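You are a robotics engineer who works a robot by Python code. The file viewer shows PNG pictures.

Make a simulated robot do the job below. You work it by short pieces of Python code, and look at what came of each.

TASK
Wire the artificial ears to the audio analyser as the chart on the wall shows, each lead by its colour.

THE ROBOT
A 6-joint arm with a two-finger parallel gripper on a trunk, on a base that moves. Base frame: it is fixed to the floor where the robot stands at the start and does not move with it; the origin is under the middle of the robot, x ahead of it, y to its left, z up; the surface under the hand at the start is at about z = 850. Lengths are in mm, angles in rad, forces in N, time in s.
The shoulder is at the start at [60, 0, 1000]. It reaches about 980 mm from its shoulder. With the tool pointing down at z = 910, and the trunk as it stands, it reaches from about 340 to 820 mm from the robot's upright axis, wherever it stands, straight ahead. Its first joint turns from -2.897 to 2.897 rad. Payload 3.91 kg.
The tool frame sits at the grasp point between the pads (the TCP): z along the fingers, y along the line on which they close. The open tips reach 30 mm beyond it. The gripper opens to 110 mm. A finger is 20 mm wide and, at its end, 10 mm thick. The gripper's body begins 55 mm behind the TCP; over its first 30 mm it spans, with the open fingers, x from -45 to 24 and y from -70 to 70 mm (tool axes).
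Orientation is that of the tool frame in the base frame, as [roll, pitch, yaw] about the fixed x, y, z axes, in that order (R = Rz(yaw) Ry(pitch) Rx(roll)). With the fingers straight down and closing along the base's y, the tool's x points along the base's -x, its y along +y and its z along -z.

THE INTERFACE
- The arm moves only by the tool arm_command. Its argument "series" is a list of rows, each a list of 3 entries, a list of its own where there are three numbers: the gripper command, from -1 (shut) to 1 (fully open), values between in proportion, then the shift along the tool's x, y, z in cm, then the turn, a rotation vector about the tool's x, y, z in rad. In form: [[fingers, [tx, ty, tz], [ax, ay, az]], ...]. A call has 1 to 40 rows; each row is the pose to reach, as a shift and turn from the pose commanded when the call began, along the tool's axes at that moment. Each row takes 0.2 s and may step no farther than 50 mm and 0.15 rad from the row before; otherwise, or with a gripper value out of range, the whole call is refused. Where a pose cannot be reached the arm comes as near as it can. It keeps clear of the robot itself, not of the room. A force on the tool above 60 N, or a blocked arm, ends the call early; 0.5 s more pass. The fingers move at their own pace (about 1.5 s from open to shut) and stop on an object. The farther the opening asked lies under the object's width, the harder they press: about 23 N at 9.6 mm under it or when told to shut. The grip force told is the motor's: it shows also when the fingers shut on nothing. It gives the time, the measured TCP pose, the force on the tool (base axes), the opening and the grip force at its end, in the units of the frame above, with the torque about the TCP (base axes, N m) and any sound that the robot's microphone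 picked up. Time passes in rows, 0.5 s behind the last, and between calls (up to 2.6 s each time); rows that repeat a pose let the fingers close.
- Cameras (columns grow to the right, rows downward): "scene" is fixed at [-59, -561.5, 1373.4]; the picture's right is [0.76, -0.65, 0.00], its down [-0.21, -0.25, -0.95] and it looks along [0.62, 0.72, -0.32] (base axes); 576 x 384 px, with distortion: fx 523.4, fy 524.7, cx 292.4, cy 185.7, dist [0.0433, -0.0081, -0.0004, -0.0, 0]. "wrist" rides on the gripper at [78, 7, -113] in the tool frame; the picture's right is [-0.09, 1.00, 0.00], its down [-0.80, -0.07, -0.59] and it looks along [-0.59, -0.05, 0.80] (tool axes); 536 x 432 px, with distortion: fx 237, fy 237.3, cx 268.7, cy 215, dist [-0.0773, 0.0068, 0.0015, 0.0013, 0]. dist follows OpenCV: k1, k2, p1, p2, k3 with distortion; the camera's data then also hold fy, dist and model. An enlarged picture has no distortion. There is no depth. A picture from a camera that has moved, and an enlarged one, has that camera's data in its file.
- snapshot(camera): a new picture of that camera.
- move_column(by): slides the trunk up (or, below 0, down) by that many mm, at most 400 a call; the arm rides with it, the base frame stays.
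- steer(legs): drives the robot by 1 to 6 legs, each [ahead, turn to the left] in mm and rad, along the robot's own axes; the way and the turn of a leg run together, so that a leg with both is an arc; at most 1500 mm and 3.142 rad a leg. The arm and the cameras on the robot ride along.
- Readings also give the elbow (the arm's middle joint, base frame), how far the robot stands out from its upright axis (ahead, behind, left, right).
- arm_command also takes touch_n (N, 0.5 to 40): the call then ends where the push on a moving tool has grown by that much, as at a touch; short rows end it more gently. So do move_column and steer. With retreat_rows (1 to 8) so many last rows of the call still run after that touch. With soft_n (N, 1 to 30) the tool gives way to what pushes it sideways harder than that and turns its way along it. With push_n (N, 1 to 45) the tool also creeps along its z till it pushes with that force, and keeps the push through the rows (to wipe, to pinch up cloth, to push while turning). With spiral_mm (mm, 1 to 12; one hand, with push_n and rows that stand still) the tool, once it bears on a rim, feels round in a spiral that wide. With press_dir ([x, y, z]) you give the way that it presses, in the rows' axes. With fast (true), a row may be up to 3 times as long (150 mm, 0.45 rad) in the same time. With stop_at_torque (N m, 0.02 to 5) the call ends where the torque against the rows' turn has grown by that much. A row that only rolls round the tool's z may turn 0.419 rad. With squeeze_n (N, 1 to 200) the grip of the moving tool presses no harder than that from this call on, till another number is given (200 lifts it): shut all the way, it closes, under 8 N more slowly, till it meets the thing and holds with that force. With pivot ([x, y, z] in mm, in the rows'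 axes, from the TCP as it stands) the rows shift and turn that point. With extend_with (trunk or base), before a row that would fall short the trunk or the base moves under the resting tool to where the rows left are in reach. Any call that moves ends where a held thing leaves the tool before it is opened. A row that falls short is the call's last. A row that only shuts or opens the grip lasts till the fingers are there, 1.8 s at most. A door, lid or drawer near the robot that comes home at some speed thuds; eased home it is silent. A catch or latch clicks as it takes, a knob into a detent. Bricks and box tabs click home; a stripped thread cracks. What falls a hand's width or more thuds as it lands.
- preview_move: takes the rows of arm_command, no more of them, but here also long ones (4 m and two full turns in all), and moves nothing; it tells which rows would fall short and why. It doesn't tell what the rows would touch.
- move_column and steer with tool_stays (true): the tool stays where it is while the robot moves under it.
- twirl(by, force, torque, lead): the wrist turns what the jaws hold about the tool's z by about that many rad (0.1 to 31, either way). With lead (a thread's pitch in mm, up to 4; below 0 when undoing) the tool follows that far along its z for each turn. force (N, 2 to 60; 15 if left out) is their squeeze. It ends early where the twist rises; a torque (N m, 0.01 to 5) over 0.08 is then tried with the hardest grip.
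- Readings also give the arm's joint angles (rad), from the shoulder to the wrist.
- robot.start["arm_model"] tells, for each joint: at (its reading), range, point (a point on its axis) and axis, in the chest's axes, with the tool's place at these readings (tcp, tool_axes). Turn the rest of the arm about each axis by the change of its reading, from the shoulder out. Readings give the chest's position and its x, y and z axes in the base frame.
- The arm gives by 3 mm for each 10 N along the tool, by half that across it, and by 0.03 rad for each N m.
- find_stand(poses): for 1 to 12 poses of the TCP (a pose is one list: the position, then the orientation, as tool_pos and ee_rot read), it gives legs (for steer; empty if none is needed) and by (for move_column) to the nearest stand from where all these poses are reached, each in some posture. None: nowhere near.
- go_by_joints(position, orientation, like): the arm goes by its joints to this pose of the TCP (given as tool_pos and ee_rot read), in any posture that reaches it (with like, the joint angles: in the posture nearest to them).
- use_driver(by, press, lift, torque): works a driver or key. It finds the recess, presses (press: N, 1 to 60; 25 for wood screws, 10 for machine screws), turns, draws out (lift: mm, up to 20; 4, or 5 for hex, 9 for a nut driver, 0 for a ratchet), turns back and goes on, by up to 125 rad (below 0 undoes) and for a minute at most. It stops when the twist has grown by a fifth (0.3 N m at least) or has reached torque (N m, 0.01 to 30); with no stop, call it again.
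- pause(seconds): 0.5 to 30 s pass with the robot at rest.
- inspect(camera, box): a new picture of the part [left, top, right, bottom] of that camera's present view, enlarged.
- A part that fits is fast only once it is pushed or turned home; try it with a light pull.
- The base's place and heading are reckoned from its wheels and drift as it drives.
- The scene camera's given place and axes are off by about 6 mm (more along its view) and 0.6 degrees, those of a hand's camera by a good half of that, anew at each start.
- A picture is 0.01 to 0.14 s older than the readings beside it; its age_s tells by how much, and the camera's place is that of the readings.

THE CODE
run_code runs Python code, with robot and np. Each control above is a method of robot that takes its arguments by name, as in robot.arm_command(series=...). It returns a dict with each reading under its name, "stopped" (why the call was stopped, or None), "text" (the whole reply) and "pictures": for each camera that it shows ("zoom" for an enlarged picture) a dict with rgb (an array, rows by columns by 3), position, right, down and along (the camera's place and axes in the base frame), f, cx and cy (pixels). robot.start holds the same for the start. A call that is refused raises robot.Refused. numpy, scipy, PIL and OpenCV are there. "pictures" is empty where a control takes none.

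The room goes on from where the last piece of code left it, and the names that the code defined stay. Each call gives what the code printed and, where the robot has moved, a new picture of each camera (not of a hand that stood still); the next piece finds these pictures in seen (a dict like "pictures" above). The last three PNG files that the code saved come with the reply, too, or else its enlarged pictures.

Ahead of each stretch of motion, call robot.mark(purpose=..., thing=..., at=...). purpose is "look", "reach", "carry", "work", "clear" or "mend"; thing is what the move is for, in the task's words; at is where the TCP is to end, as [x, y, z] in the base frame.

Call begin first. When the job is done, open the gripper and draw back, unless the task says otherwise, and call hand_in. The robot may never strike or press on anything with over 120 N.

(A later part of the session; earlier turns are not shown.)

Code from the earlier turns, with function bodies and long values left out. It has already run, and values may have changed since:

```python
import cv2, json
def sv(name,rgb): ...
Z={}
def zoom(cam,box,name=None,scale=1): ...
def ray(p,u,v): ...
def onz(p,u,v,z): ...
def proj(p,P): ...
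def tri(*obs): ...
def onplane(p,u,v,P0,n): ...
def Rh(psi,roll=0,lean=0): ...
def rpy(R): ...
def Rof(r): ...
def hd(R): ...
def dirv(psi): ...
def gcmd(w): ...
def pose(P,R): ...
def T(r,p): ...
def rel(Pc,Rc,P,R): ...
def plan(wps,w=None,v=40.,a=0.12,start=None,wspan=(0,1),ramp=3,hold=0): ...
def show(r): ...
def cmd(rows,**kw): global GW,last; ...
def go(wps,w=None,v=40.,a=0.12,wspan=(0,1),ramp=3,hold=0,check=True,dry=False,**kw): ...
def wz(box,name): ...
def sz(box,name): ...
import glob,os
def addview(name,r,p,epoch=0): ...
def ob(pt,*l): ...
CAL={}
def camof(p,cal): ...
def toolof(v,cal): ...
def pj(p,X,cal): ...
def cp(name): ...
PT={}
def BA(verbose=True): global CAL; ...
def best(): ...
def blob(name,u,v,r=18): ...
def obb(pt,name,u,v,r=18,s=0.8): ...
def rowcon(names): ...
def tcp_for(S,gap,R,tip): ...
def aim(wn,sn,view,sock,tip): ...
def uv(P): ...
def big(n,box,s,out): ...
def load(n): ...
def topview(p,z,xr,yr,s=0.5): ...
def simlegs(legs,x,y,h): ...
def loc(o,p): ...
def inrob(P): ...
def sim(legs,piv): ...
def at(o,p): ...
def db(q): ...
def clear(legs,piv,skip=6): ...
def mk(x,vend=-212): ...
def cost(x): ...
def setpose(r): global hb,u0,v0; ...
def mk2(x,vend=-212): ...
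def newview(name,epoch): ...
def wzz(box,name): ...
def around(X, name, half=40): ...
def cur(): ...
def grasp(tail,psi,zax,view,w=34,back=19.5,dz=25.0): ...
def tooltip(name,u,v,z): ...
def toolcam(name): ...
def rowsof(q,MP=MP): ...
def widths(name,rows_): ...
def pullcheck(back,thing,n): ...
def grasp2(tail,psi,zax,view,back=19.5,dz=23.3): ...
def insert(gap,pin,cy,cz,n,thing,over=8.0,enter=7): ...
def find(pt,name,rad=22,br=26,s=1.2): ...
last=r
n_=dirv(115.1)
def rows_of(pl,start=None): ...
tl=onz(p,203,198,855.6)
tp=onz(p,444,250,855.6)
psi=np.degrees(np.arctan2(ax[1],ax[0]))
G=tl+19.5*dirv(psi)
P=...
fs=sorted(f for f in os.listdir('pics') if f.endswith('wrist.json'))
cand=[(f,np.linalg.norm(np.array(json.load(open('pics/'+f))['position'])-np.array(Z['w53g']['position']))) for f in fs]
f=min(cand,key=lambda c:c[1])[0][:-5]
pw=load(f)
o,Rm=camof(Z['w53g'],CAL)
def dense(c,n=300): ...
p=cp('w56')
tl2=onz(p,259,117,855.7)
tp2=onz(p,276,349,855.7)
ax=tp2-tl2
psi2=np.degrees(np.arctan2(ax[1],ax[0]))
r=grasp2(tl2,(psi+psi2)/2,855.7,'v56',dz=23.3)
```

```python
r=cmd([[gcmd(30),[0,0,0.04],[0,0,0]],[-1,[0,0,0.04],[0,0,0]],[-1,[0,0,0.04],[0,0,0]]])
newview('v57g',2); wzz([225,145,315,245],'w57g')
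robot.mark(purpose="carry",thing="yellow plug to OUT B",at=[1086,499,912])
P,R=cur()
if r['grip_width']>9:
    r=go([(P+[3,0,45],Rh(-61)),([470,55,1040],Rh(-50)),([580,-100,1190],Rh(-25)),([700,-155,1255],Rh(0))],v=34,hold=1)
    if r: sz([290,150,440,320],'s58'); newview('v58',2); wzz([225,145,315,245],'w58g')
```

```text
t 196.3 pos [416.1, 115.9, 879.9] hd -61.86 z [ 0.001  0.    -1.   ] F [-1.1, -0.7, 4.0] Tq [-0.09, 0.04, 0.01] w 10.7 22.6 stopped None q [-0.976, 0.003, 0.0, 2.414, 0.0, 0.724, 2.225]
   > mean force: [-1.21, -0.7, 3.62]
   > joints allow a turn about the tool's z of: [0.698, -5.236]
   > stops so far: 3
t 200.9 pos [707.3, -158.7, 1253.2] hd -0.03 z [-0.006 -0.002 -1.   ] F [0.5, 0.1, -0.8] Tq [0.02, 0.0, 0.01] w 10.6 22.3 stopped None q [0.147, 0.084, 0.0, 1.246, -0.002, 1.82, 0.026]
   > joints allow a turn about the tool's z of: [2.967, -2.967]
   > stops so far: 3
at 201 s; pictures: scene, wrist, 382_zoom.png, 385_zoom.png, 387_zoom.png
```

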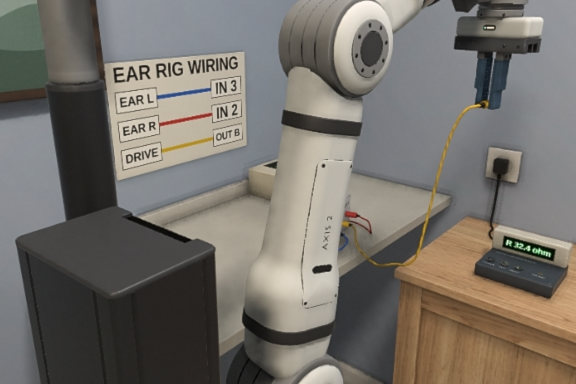

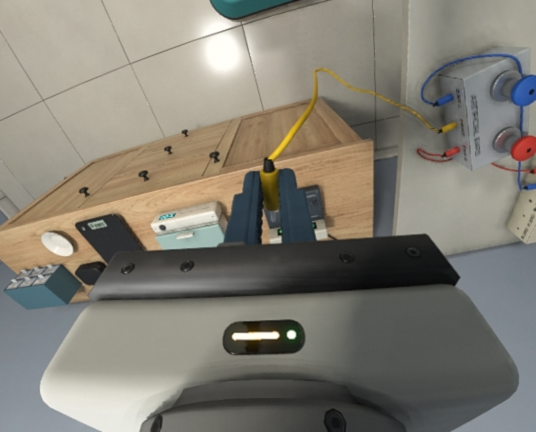

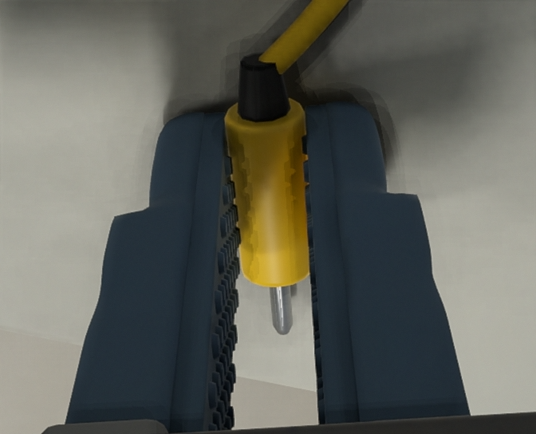

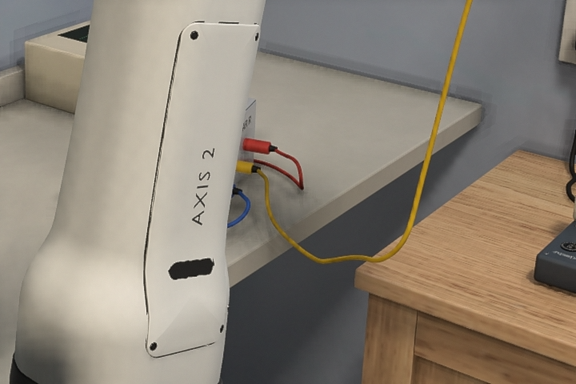

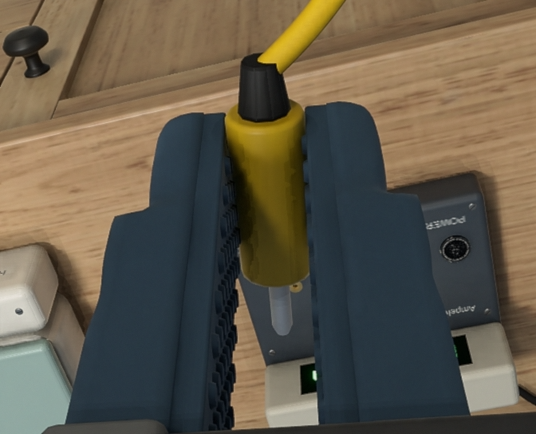

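```python
sz([462,85,510,121],'s58p'); Pv,Rv=toolof('v58',CAL)
r=robot.steer(legs=[[332,0]]); last=r; show(r); print(r['robot x, y, heading'],r['chest position']); setpose(r)
EP=3; CAL['e3']=CAL['e1'].copy()
newview('v59',3); wzz([380,0,536,180],'w59')
print(pj(Z['w59'],np.array([PT['capB'],PT['capR'],PT['IN1'],PT['OUTB']]),CAL))
```

```text
t 203.7 pos [1039.2, -104.3, 1253.5] hd -0.49 z [-0.006 -0.002 -1.   ] F [0.5, 0.1, 1.0] Tq [-0.03, -0.02, 0.0] w 10.6 23.4 stopped None q [0.147, 0.082, 0.0, 1.246, -0.002, 1.819, 0.028]
   > stops so far: 3
[563.6, -121.3, 0.166] [561.9, -120.0, 937.6]
u,v,h 536.9477954628098 -207.1980934941933 0.008920367320510353
[[  984.91  -1008.797]
 [  805.322  -395.264]
 [  786.866  -142.547]
 [  571.139   255.998]]
at 204 s; pictures: scene, wrist, 389_zoom.png, 392_zoom.png
```

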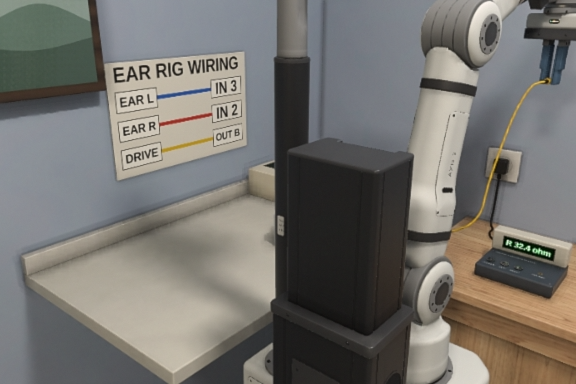

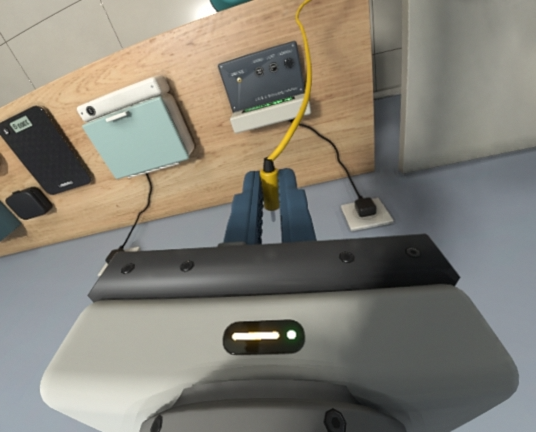

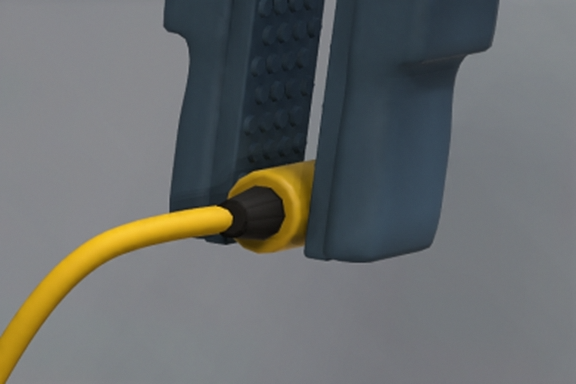

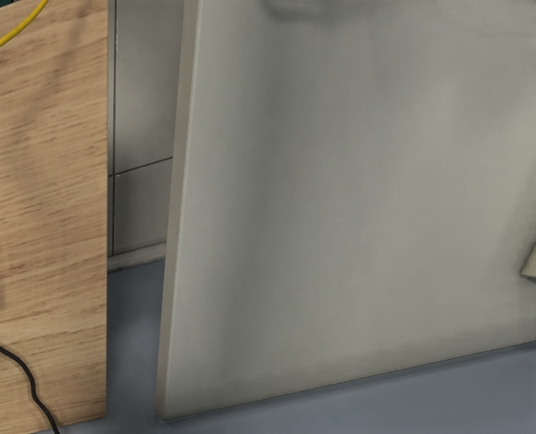

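```python
Ri=Rh(99,12,0); n_=dirv(99)
r=go([([1065,120,1185],Rh(45)),([1060,320,1060],Rh(85,8)),([1020,440,965],Ri)],v=34,hold=2)
if r:
    newview('v60',3); wzz([225,145,315,245],'w60g'); wzz([130,185,250,265],'w60'); wzz([290,150,430,260],'w60b')
    print(pj(Z['w60'],np.array([PT['OUTA'],PT['OUTB']]),CAL),pj(Z['w60b'],np.array([PT['IN4'],PT['OUTA']]),CAL))
```

```text
t 209.2 pos [1036.0, 436.6, 965.9] hd 98.70 z [ 0.205  0.028 -0.978] F [-0.2, 0.0, -0.3] Tq [-0.02, 0.02, -0.01] w 10.6 23.1 stopped None q [-0.805, 0.709, 0.0, 1.101, -0.164, 1.194, -0.705]
   > mean force: [-0.18, -0.1, -0.2]
   > joints allow a turn about the tool's z of: [3.665, -2.269]
   > stops so far: 3
[[659.558 199.172]
 [477.316 188.227]] [[136.393 289.544]
 [-41.077 278.124]]
at 209 s; pictures: scene, wrist, 397_zoom.png, 398_zoom.png, 399_zoom.png
```

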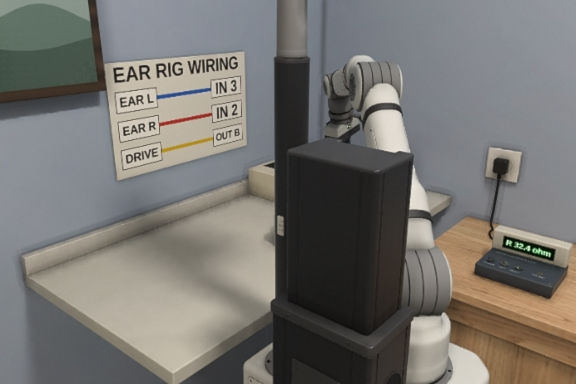

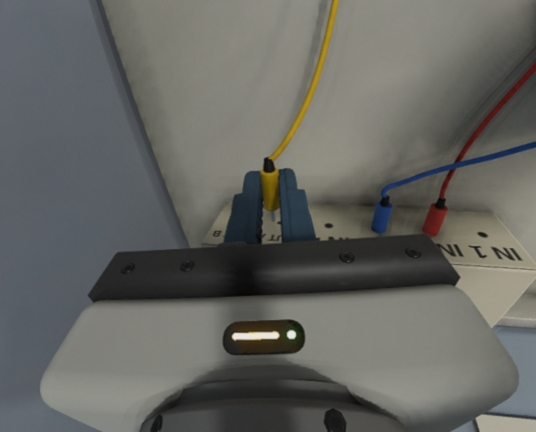

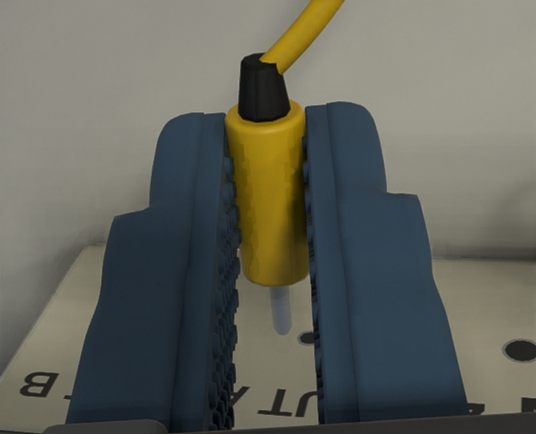

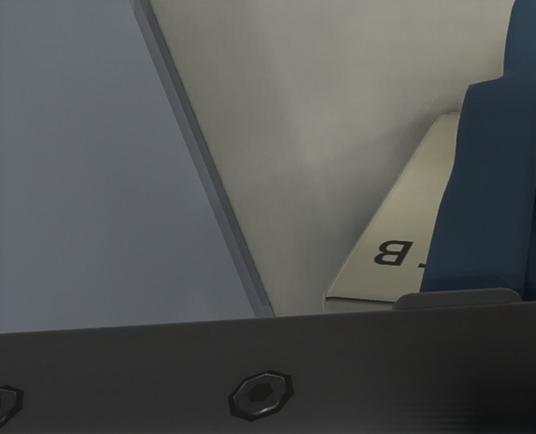

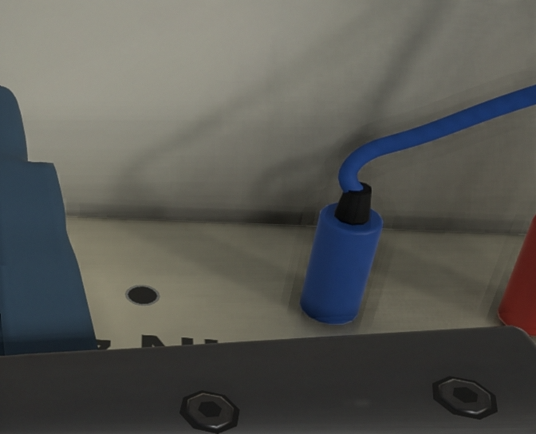

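```python
wzz([445,205,525,265],'w60i'); obb('IN4','w60b',142,295,24,1.0); find('IN1','w60i',30,40); ob('OUTA',('w60g',310,338,2)); ob('aTR',('w60',326,299,3))
BA(['OUTB','OUTA'])
TIP=tooltip('w60g',282,332,24.1); print(TIP,tooltip('w60g',258,61,24.1))
G=tcp_for(PT['OUTB'],4,Ri,TIP); st=toolof('v60',CAL)
rows=rows_of(plan([(G-n_*14+[-6,0,12],Ri),(G,Ri)],v=18,start=st,ramp=2,hold=3),st); print(robot.preview_move(series=rows+[[-1]+rel(*st,G+n_*26,Ri)])['text'])
r=cmd(rows)
newview('v61',3); wzz([256,205,296,237],'w61'); wzz([225,145,315,245],'w61g'); wzz([300,195,420,255],'w61s')
```

```text
blob moved w60i (np.int64(231), np.int64(212)) (np.float64(238.7882096798014), np.float64(211.81100614099026))
IN1 (228, 205) [238.8 211.8]
cost 40.68648911269561 192
s [ 1.867 -3.077  3.599] [-0.344  0.57  -0.198] +- [1.456 1.613 1.484] [0.062 0.085 0.071]
w [ 0.106 -1.158 -0.629] [ 0.226  0.05  -0.27 ] +- [0.327 0.224 0.497] [0.072 0.068 0.065]
fing [0.057 0.241 0.038] [] +- [0.137 0.14  0.296] []
e1 [-12.263   3.94   -0.101] [0.165] +- [0.681 0.708 0.536] [0.101]
e2 [-6.18   4.817 -0.031] [0.159] +- [0.684 0.82  0.709] [0.127]
e3 [-11.374   3.342  -0.43 ] [-0.059] +- [1.191 1.051 0.695] [0.206]
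OUTA [1025.347  511.903  889.112] [0.875 0.954 0.683]
OUTB [1070.547  519.259  889.065] [0.967 1.027 0.685]
[-29.308  -0.397  24.1  ] [19.966 -0.284 24.1  ]
every row is in reach
t 211.3 pos [1079.3, 482.6, 912.1] hd 99.16 z [ 0.206  0.036 -0.978] F [0.4, 0.0, 0.2] Tq [0.0, -0.05, -0.01] w 10.6 23.4 stopped None q [-0.789, 0.955, 0.0, 0.784, -0.157, 1.255, -0.74]
   > mean force: [0.38, -0.06, 0.25]
   > joints allow a turn about the tool's z of: [3.665, -2.269]
   > stops so far: 3
at 211 s; pictures: scene, wrist, 405_zoom.png, 406_zoom.png, 407_zoom.png
```

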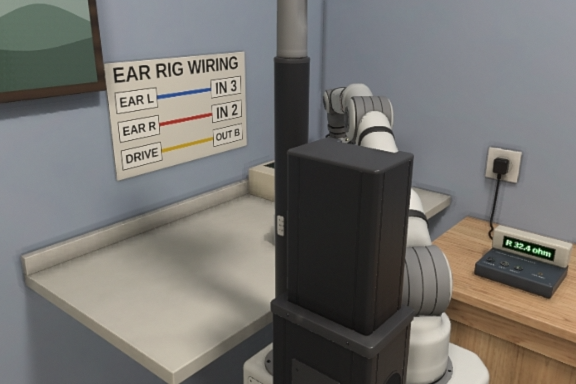

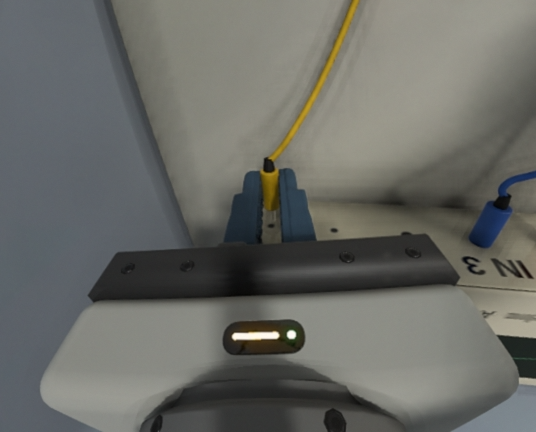

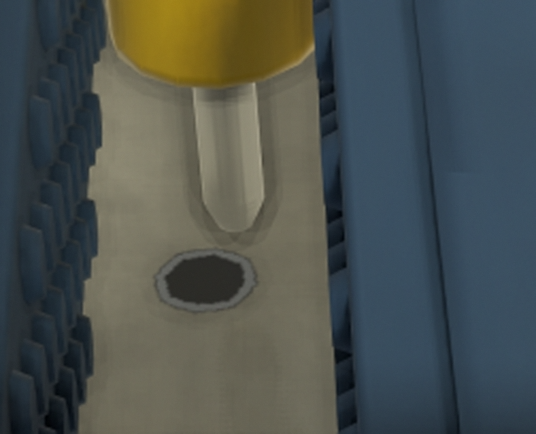

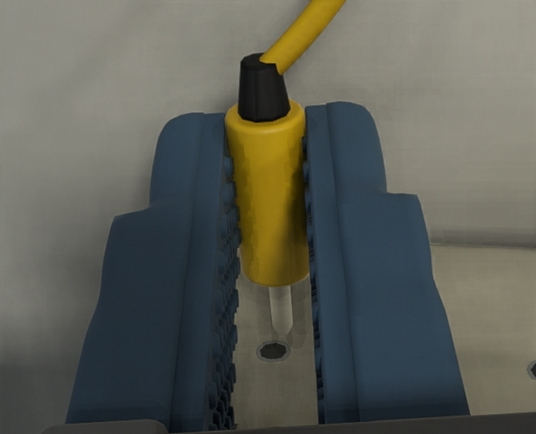

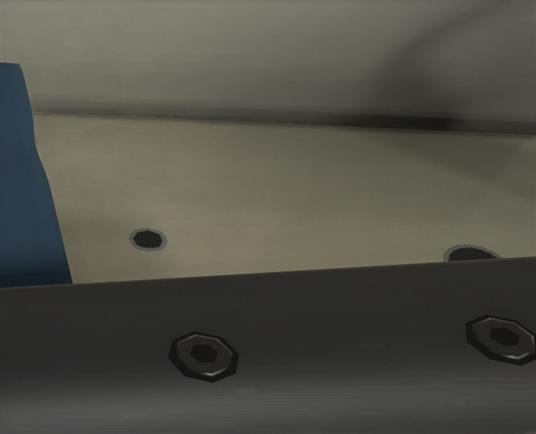

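```python
ob('OUTB',('w61',205,280,2)); obb('OUTA','w61s',148,239,24,0.8)
BA(['OUTB'])
Pv,Rv=toolof('v61',CAL); a1=Rv.T@(PT['OUTB']-Pv); a2=Rv.T@(onplane(cp('w61'),205,280,PT['OUTB'],n_)-Pv); TIP=tooltip('w61',236,228,24.2); print(a1,a2,TIP)
sk=(a1+a2)/2; cz=sk[2]-TIP[2]; cy=a2[1]-TIP[1]; gap=TIP[0]-sk[0]; print(gap,cy,cz)
robot.mark(purpose="work",thing="yellow plug into OUT B",at=(np.array(last['tool_pos'])+n_*17).tolist())
r=cmd([[-1,[-0.03,cy/10*f,cz/10*f],[0,0,0]] for f in (0.6,1,1)])
newview('v62',3); wzz([256,205,296,237],'w62')
```

```text
cost 41.08788220299878 196
s [ 1.831 -3.107  3.593] [-0.343  0.57  -0.199] +- [1.45  1.611 1.483] [0.062 0.085 0.071]
w [ 0.123 -1.146 -0.639] [ 0.222  0.047 -0.274] +- [0.326 0.223 0.497] [0.072 0.067 0.065]
fing [0.059 0.245 0.037] [] +- [0.137 0.139 0.296] []
e1 [-12.217   3.932  -0.073] [0.167] +- [0.677 0.705 0.528] [0.101]
e2 [-6.164  4.812 -0.026] [0.158] +- [0.683 0.82  0.708] [0.127]
e3 [-11.579   3.09   -0.417] [-0.093] +- [1.102 1.012 0.637] [0.178]
OUTB [1070.615  519.294  889.075] [0.954 1.025 0.68 ]
[-33.28   -2.247  23.968] [-33.28   -2.234  23.978] [-29.798  -0.186  24.2  ]
3.4827479212621135 -2.04793994164843 -0.22679989415569324
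t 212.3 pos [1081.8, 484.3, 912.9] hd 99.16 z [ 0.206  0.035 -0.978] F [0.8, -0.2, 0.2] Tq [0.01, -0.02, -0.01] w 10.6 23.2 stopped None q [-0.787, 0.962, 0.0, 0.768, -0.157, 1.264, -0.742]
   > joints allow a turn about the tool's z of: [3.665, -2.269]
   > stops so far: 3
at 212 s; pictures: scene, wrist, 411_zoom.png
```

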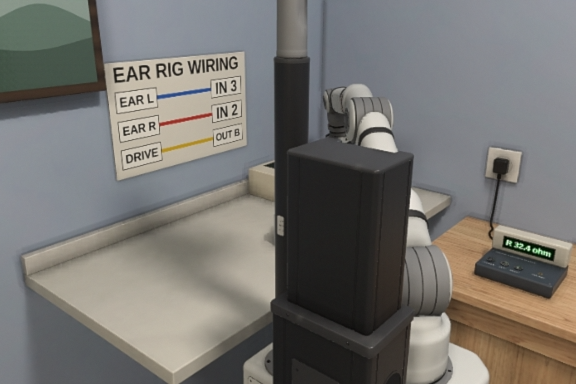

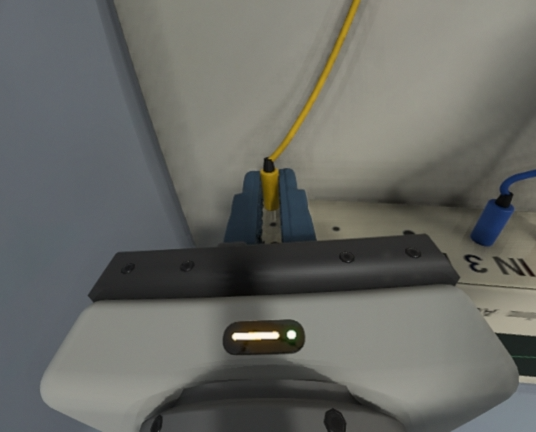

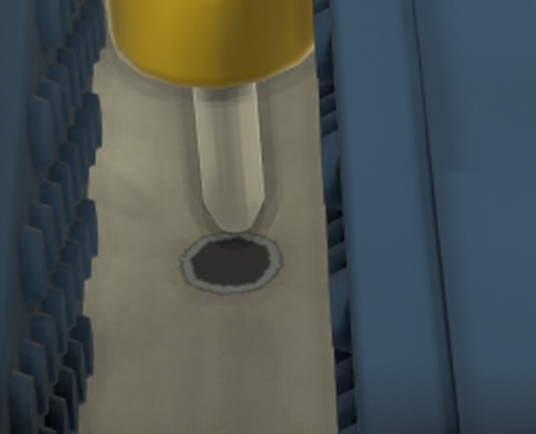

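```python
insert(2.5,13.3,-0.4,0.0,n_,"yellow plug into OUT B",over=6.0,enter=6)
newview('v63',3); wzz([225,145,315,245],'w63g')
```

```text
t 213.9 pos [1080.8, 489.6, 913.5] hd 99.16 z [ 0.207  0.034 -0.978] F [0.1, -3.3, -0.1] Tq [-0.07, 0.01, 0.05] w 10.6 23.2 stopped None q [-0.794, 0.991, 0.0, 0.71, -0.157, 1.295, -0.742]
   > joints allow a turn about the tool's z of: [3.665, -2.269]
   > stops so far: 3
moved 5.391432948152928
did not enter
at 214 s; pictures: scene, wrist, 415_zoom.png
```

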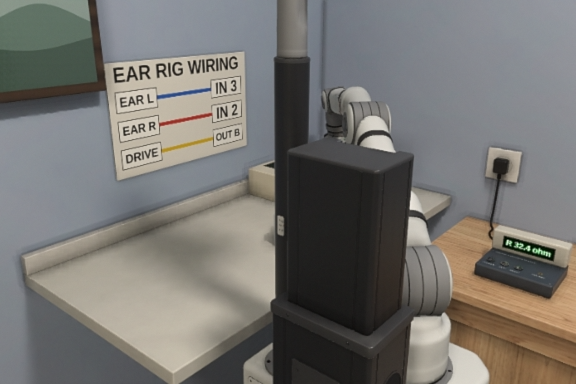

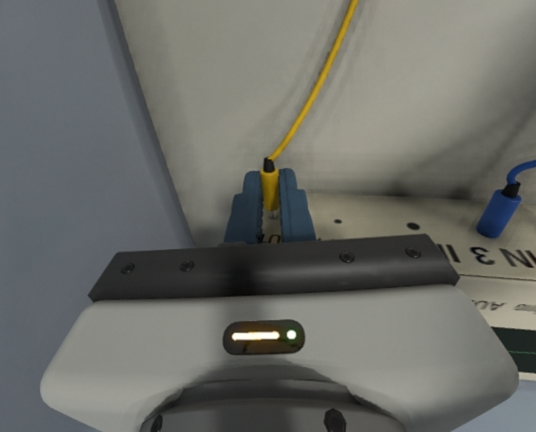

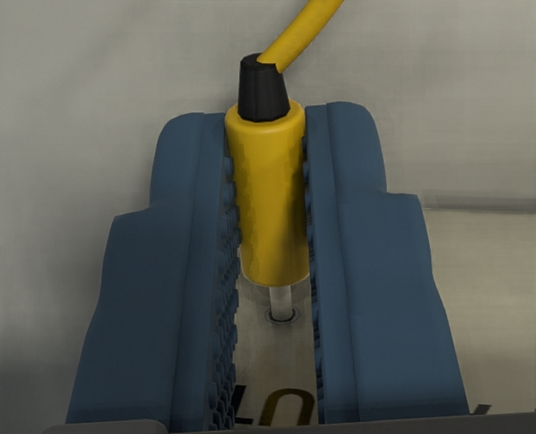

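```python
P=cur()[0]
r=cmd([[-1,[-x/10,0,0],[0,0,0]] for x in (2.5,5,7.5,9.5,11,12.3,13.3)],touch_n=16); print('moved',(cur()[0]-P)@n_,'F',np.array(r['wrist_force'])@n_)
newview('v64',3); wzz([225,145,315,245],'w64g')
```

```text
t 215.7 pos [1079.3, 500.6, 913.9] hd 99.04 z [ 0.206  0.026 -0.978] F [-0.3, -9.7, -0.7] Tq [-0.27, 0.02, 0.01] w 10.6 22.5 stopped None q [-0.806, 1.042, 0.0, 0.609, -0.161, 1.353, -0.737]
   > joints allow a turn about the tool's z of: [3.665, -2.269]
   > heard: snap
   > stops so far: 3
moved 11.098820538858421 F -9.533646564260767
at 216 s; pictures: scene, wrist, 419_zoom.png
```

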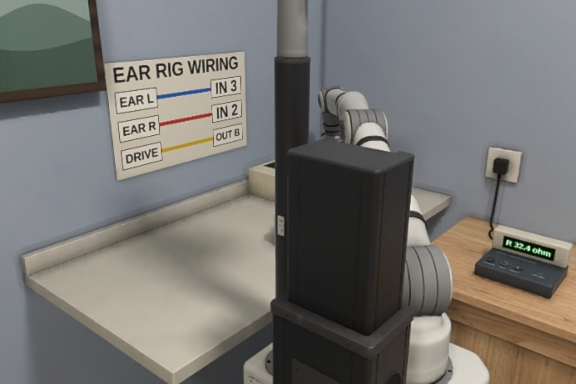

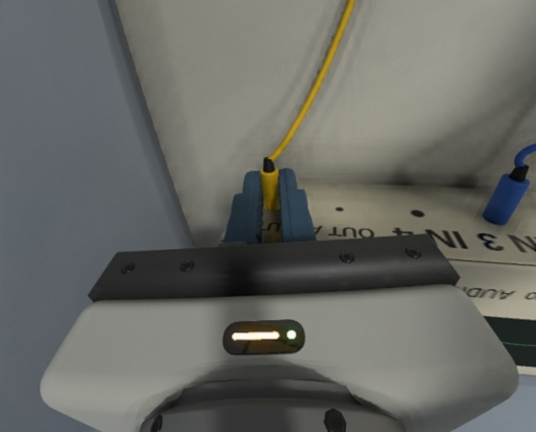

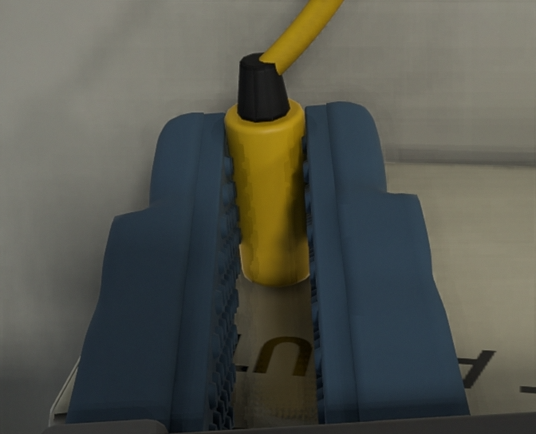

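```python
robot.mark(purpose="work",thing="yellow plug in OUT B, light pull to check",at=last['tool_pos'])
P=cur()[0]; r=cmd([[-1,[x/10,0,0],[0,0,0]] for x in (2.4,4.8,6.0,6.0,6.0,6.0)]); print('moved',(cur()[0]-P)@n_,'pull',np.array(r['mean force'])@n_)
newview('v65',3); wzz([225,145,315,245],'w65g')
```

```text
t 217.0 pos [1079.3, 500.3, 913.6] hd 99.33 z [ 0.207  0.04  -0.977] F [0.3, 3.2, -2.0] Tq [0.04, -0.01, -0.02] w 10.6 23.0 stopped None q [-0.803, 1.023, 0.0, 0.649, -0.155, 1.321, -0.737]
   > mean force: [0.16, 3.34, -1.4]
   > joints allow a turn about the tool's z of: [3.665, -2.269]
   > stops so far: 3
moved -0.2962299458979196 pull 3.2738495431813233
at 217 s; pictures: scene, wrist, 423_zoom.png
```

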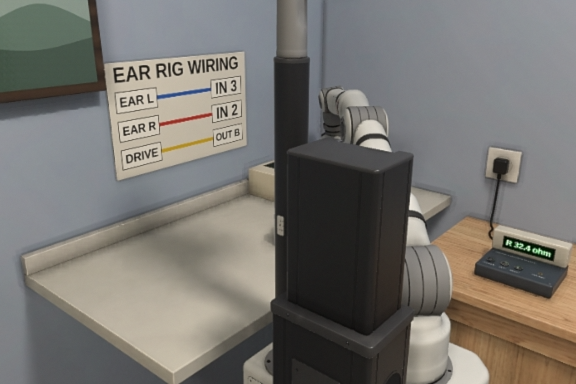

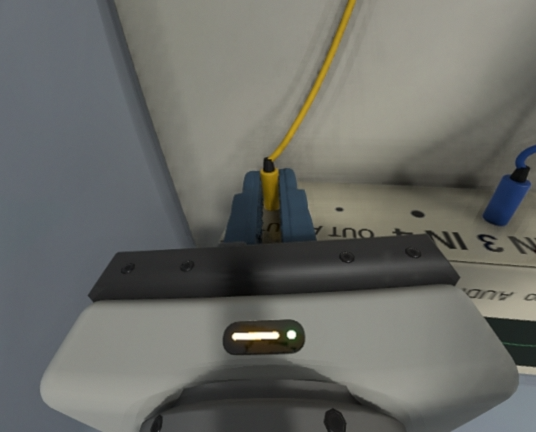

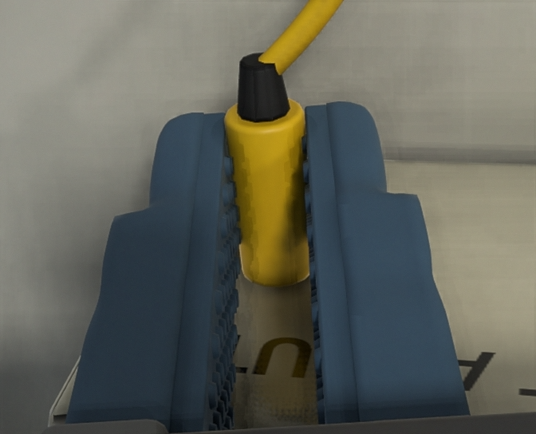

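```python
robot.mark(purpose="clear",thing="yellow plug in OUT B; hand drawn back",at=[905,225,1180])
r=cmd([[gcmd(26),[-0.12,0,0],[0,0,0]]]*3)
P,R=cur()
r=go([(P-R[:,2]*45-n_*10,Ri),([990,400,1080],Rh(99,5)),([893,228,1180],Rh(99))],w=110,wspan=(0.35,1),v=36,hold=1)
newview('v66',3); wzz([215,150,345,250],'w66a'); wzz([260,20,420,140],'w66e'); wzz([110,0,440,260],'w66')
```

```text
t 217.7 pos [1079.5, 500.7, 913.1] hd 99.33 z [ 0.207  0.04  -0.977] F [0.7, -0.5, -0.4] Tq [0.0, 0.03, -0.01] w 25.5 0.1 stopped None q [-0.803, 1.019, 0.0, 0.654, -0.155, 1.318, -0.737]
   > mean force: [0.27, 0.21, 0.35]
   > joints allow a turn about the tool's z of: [3.665, -2.269]
   > stops so far: 3
t 221.4 pos [903.9, 225.8, 1181.2] hd 99.04 z [ 0.001 -0.004 -1.   ] F [-0.1, -0.3, 0.3] Tq [-0.01, -0.03, 0.02] w 110.0 0.0 stopped None q [-0.71, 0.086, 0.0, 1.442, -0.003, 1.616, -0.855]
   > joints allow a turn about the tool's z of: [3.84, -2.094]
   > stops so far: 3
at 221 s; pictures: scene, wrist, 429_zoom.png, 430_zoom.png, 431_zoom.png
```

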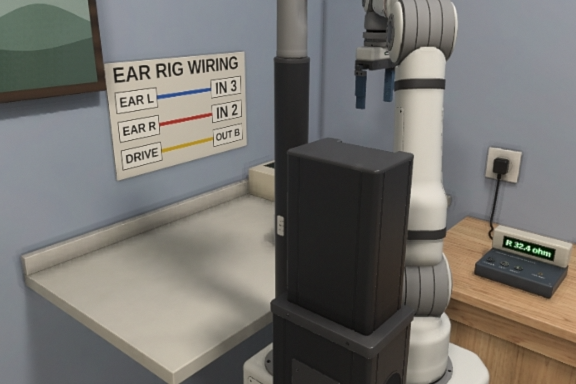

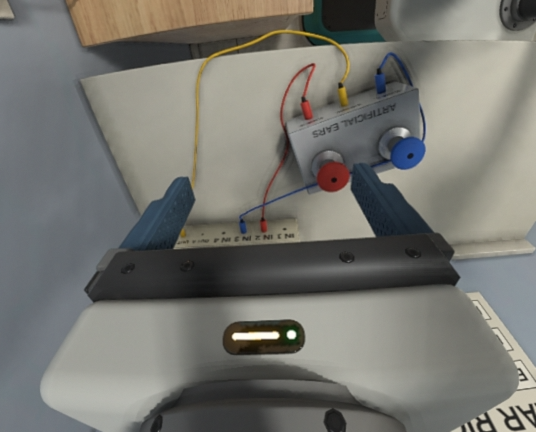

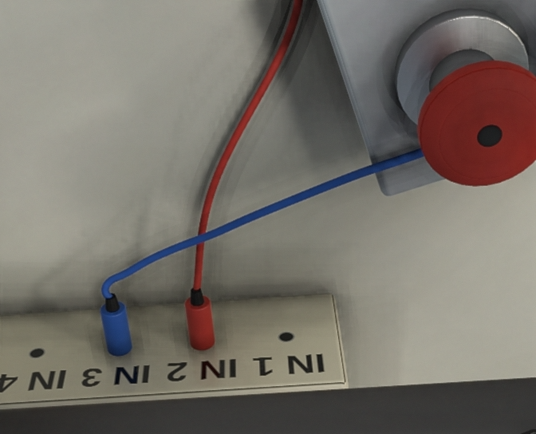

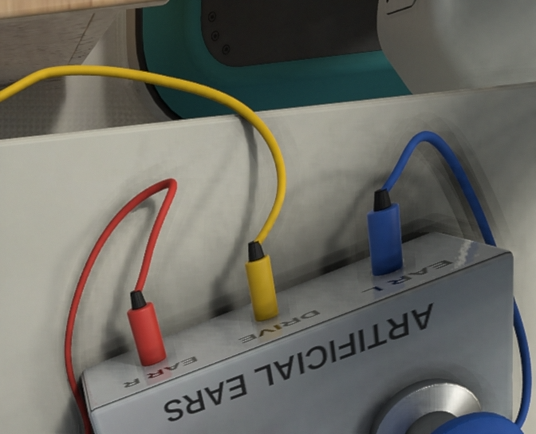

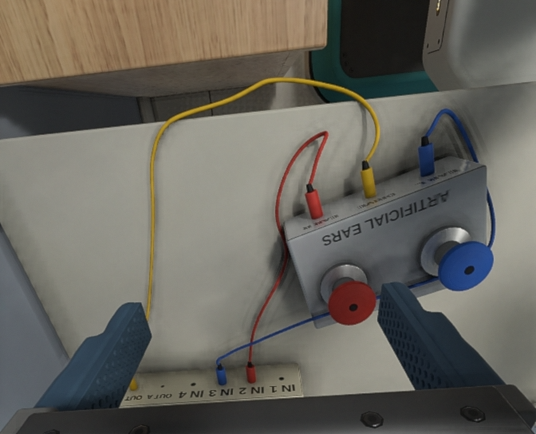

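```python
wzz([160,210,220,255],'w66o')
print('caps',pj(Z['w66'],np.array([PT['capB'],PT['capR']]),CAL),'seen (469,270),(353,307)','IN1',pj(Z['w66a'],PT['IN1'],CAL),'seen (286,337)')
for k,nm,uv_,nn in [('EARL','w66e',(381,191),115.1),('DRIVE','w66e',(255,243),115.1),('EARR','w66e',(137,292),115.1),('IN2','w66a',(197,291),99),('IN3','w66a',(111,298),99)]:
    X=onz(cp(nm),*uv_,PT[k][2]); print(k,'tail from panel',round(float((PT[k]-X)@dirv(nn)),1),'side',round(float((PT[k]-X)@dirv(nn+90)),1))
print('OUTB socket, body rear',pj(Z['w66o'],np.array([PT['OUTB'],PT['OUTB']-dirv(99)*28,PT['OUTA']]),CAL))
```

```text
caps [[468.97  269.882]
 [353.221 307.382]] seen (469,270),(353,307) IN1 [[284.899 337.326]] seen (286,337)
EARL tail from panel 34.4 side -0.2
DRIVE tail from panel 34.4 side -0.9
EARR tail from panel 34.3 side -1.3
IN2 tail from panel 35.5 side -1.6
IN3 tail from panel 34.8 side -1.9
OUTB socket, body rear [[209.344 244.995]
 [176.369 162.189]
 [380.191 233.604]]
at 221 s; pictures: 433_zoom.png
```

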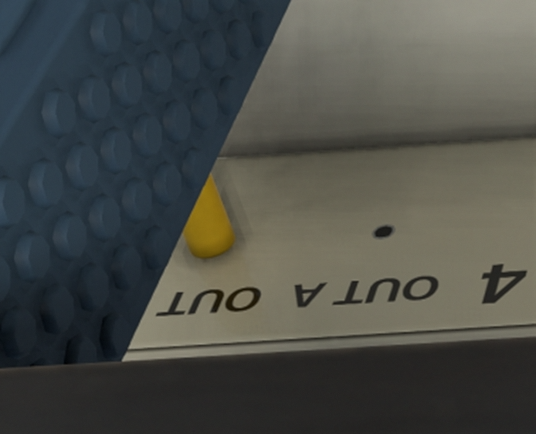

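Request:
hand_in()

```text
Handed in.
```

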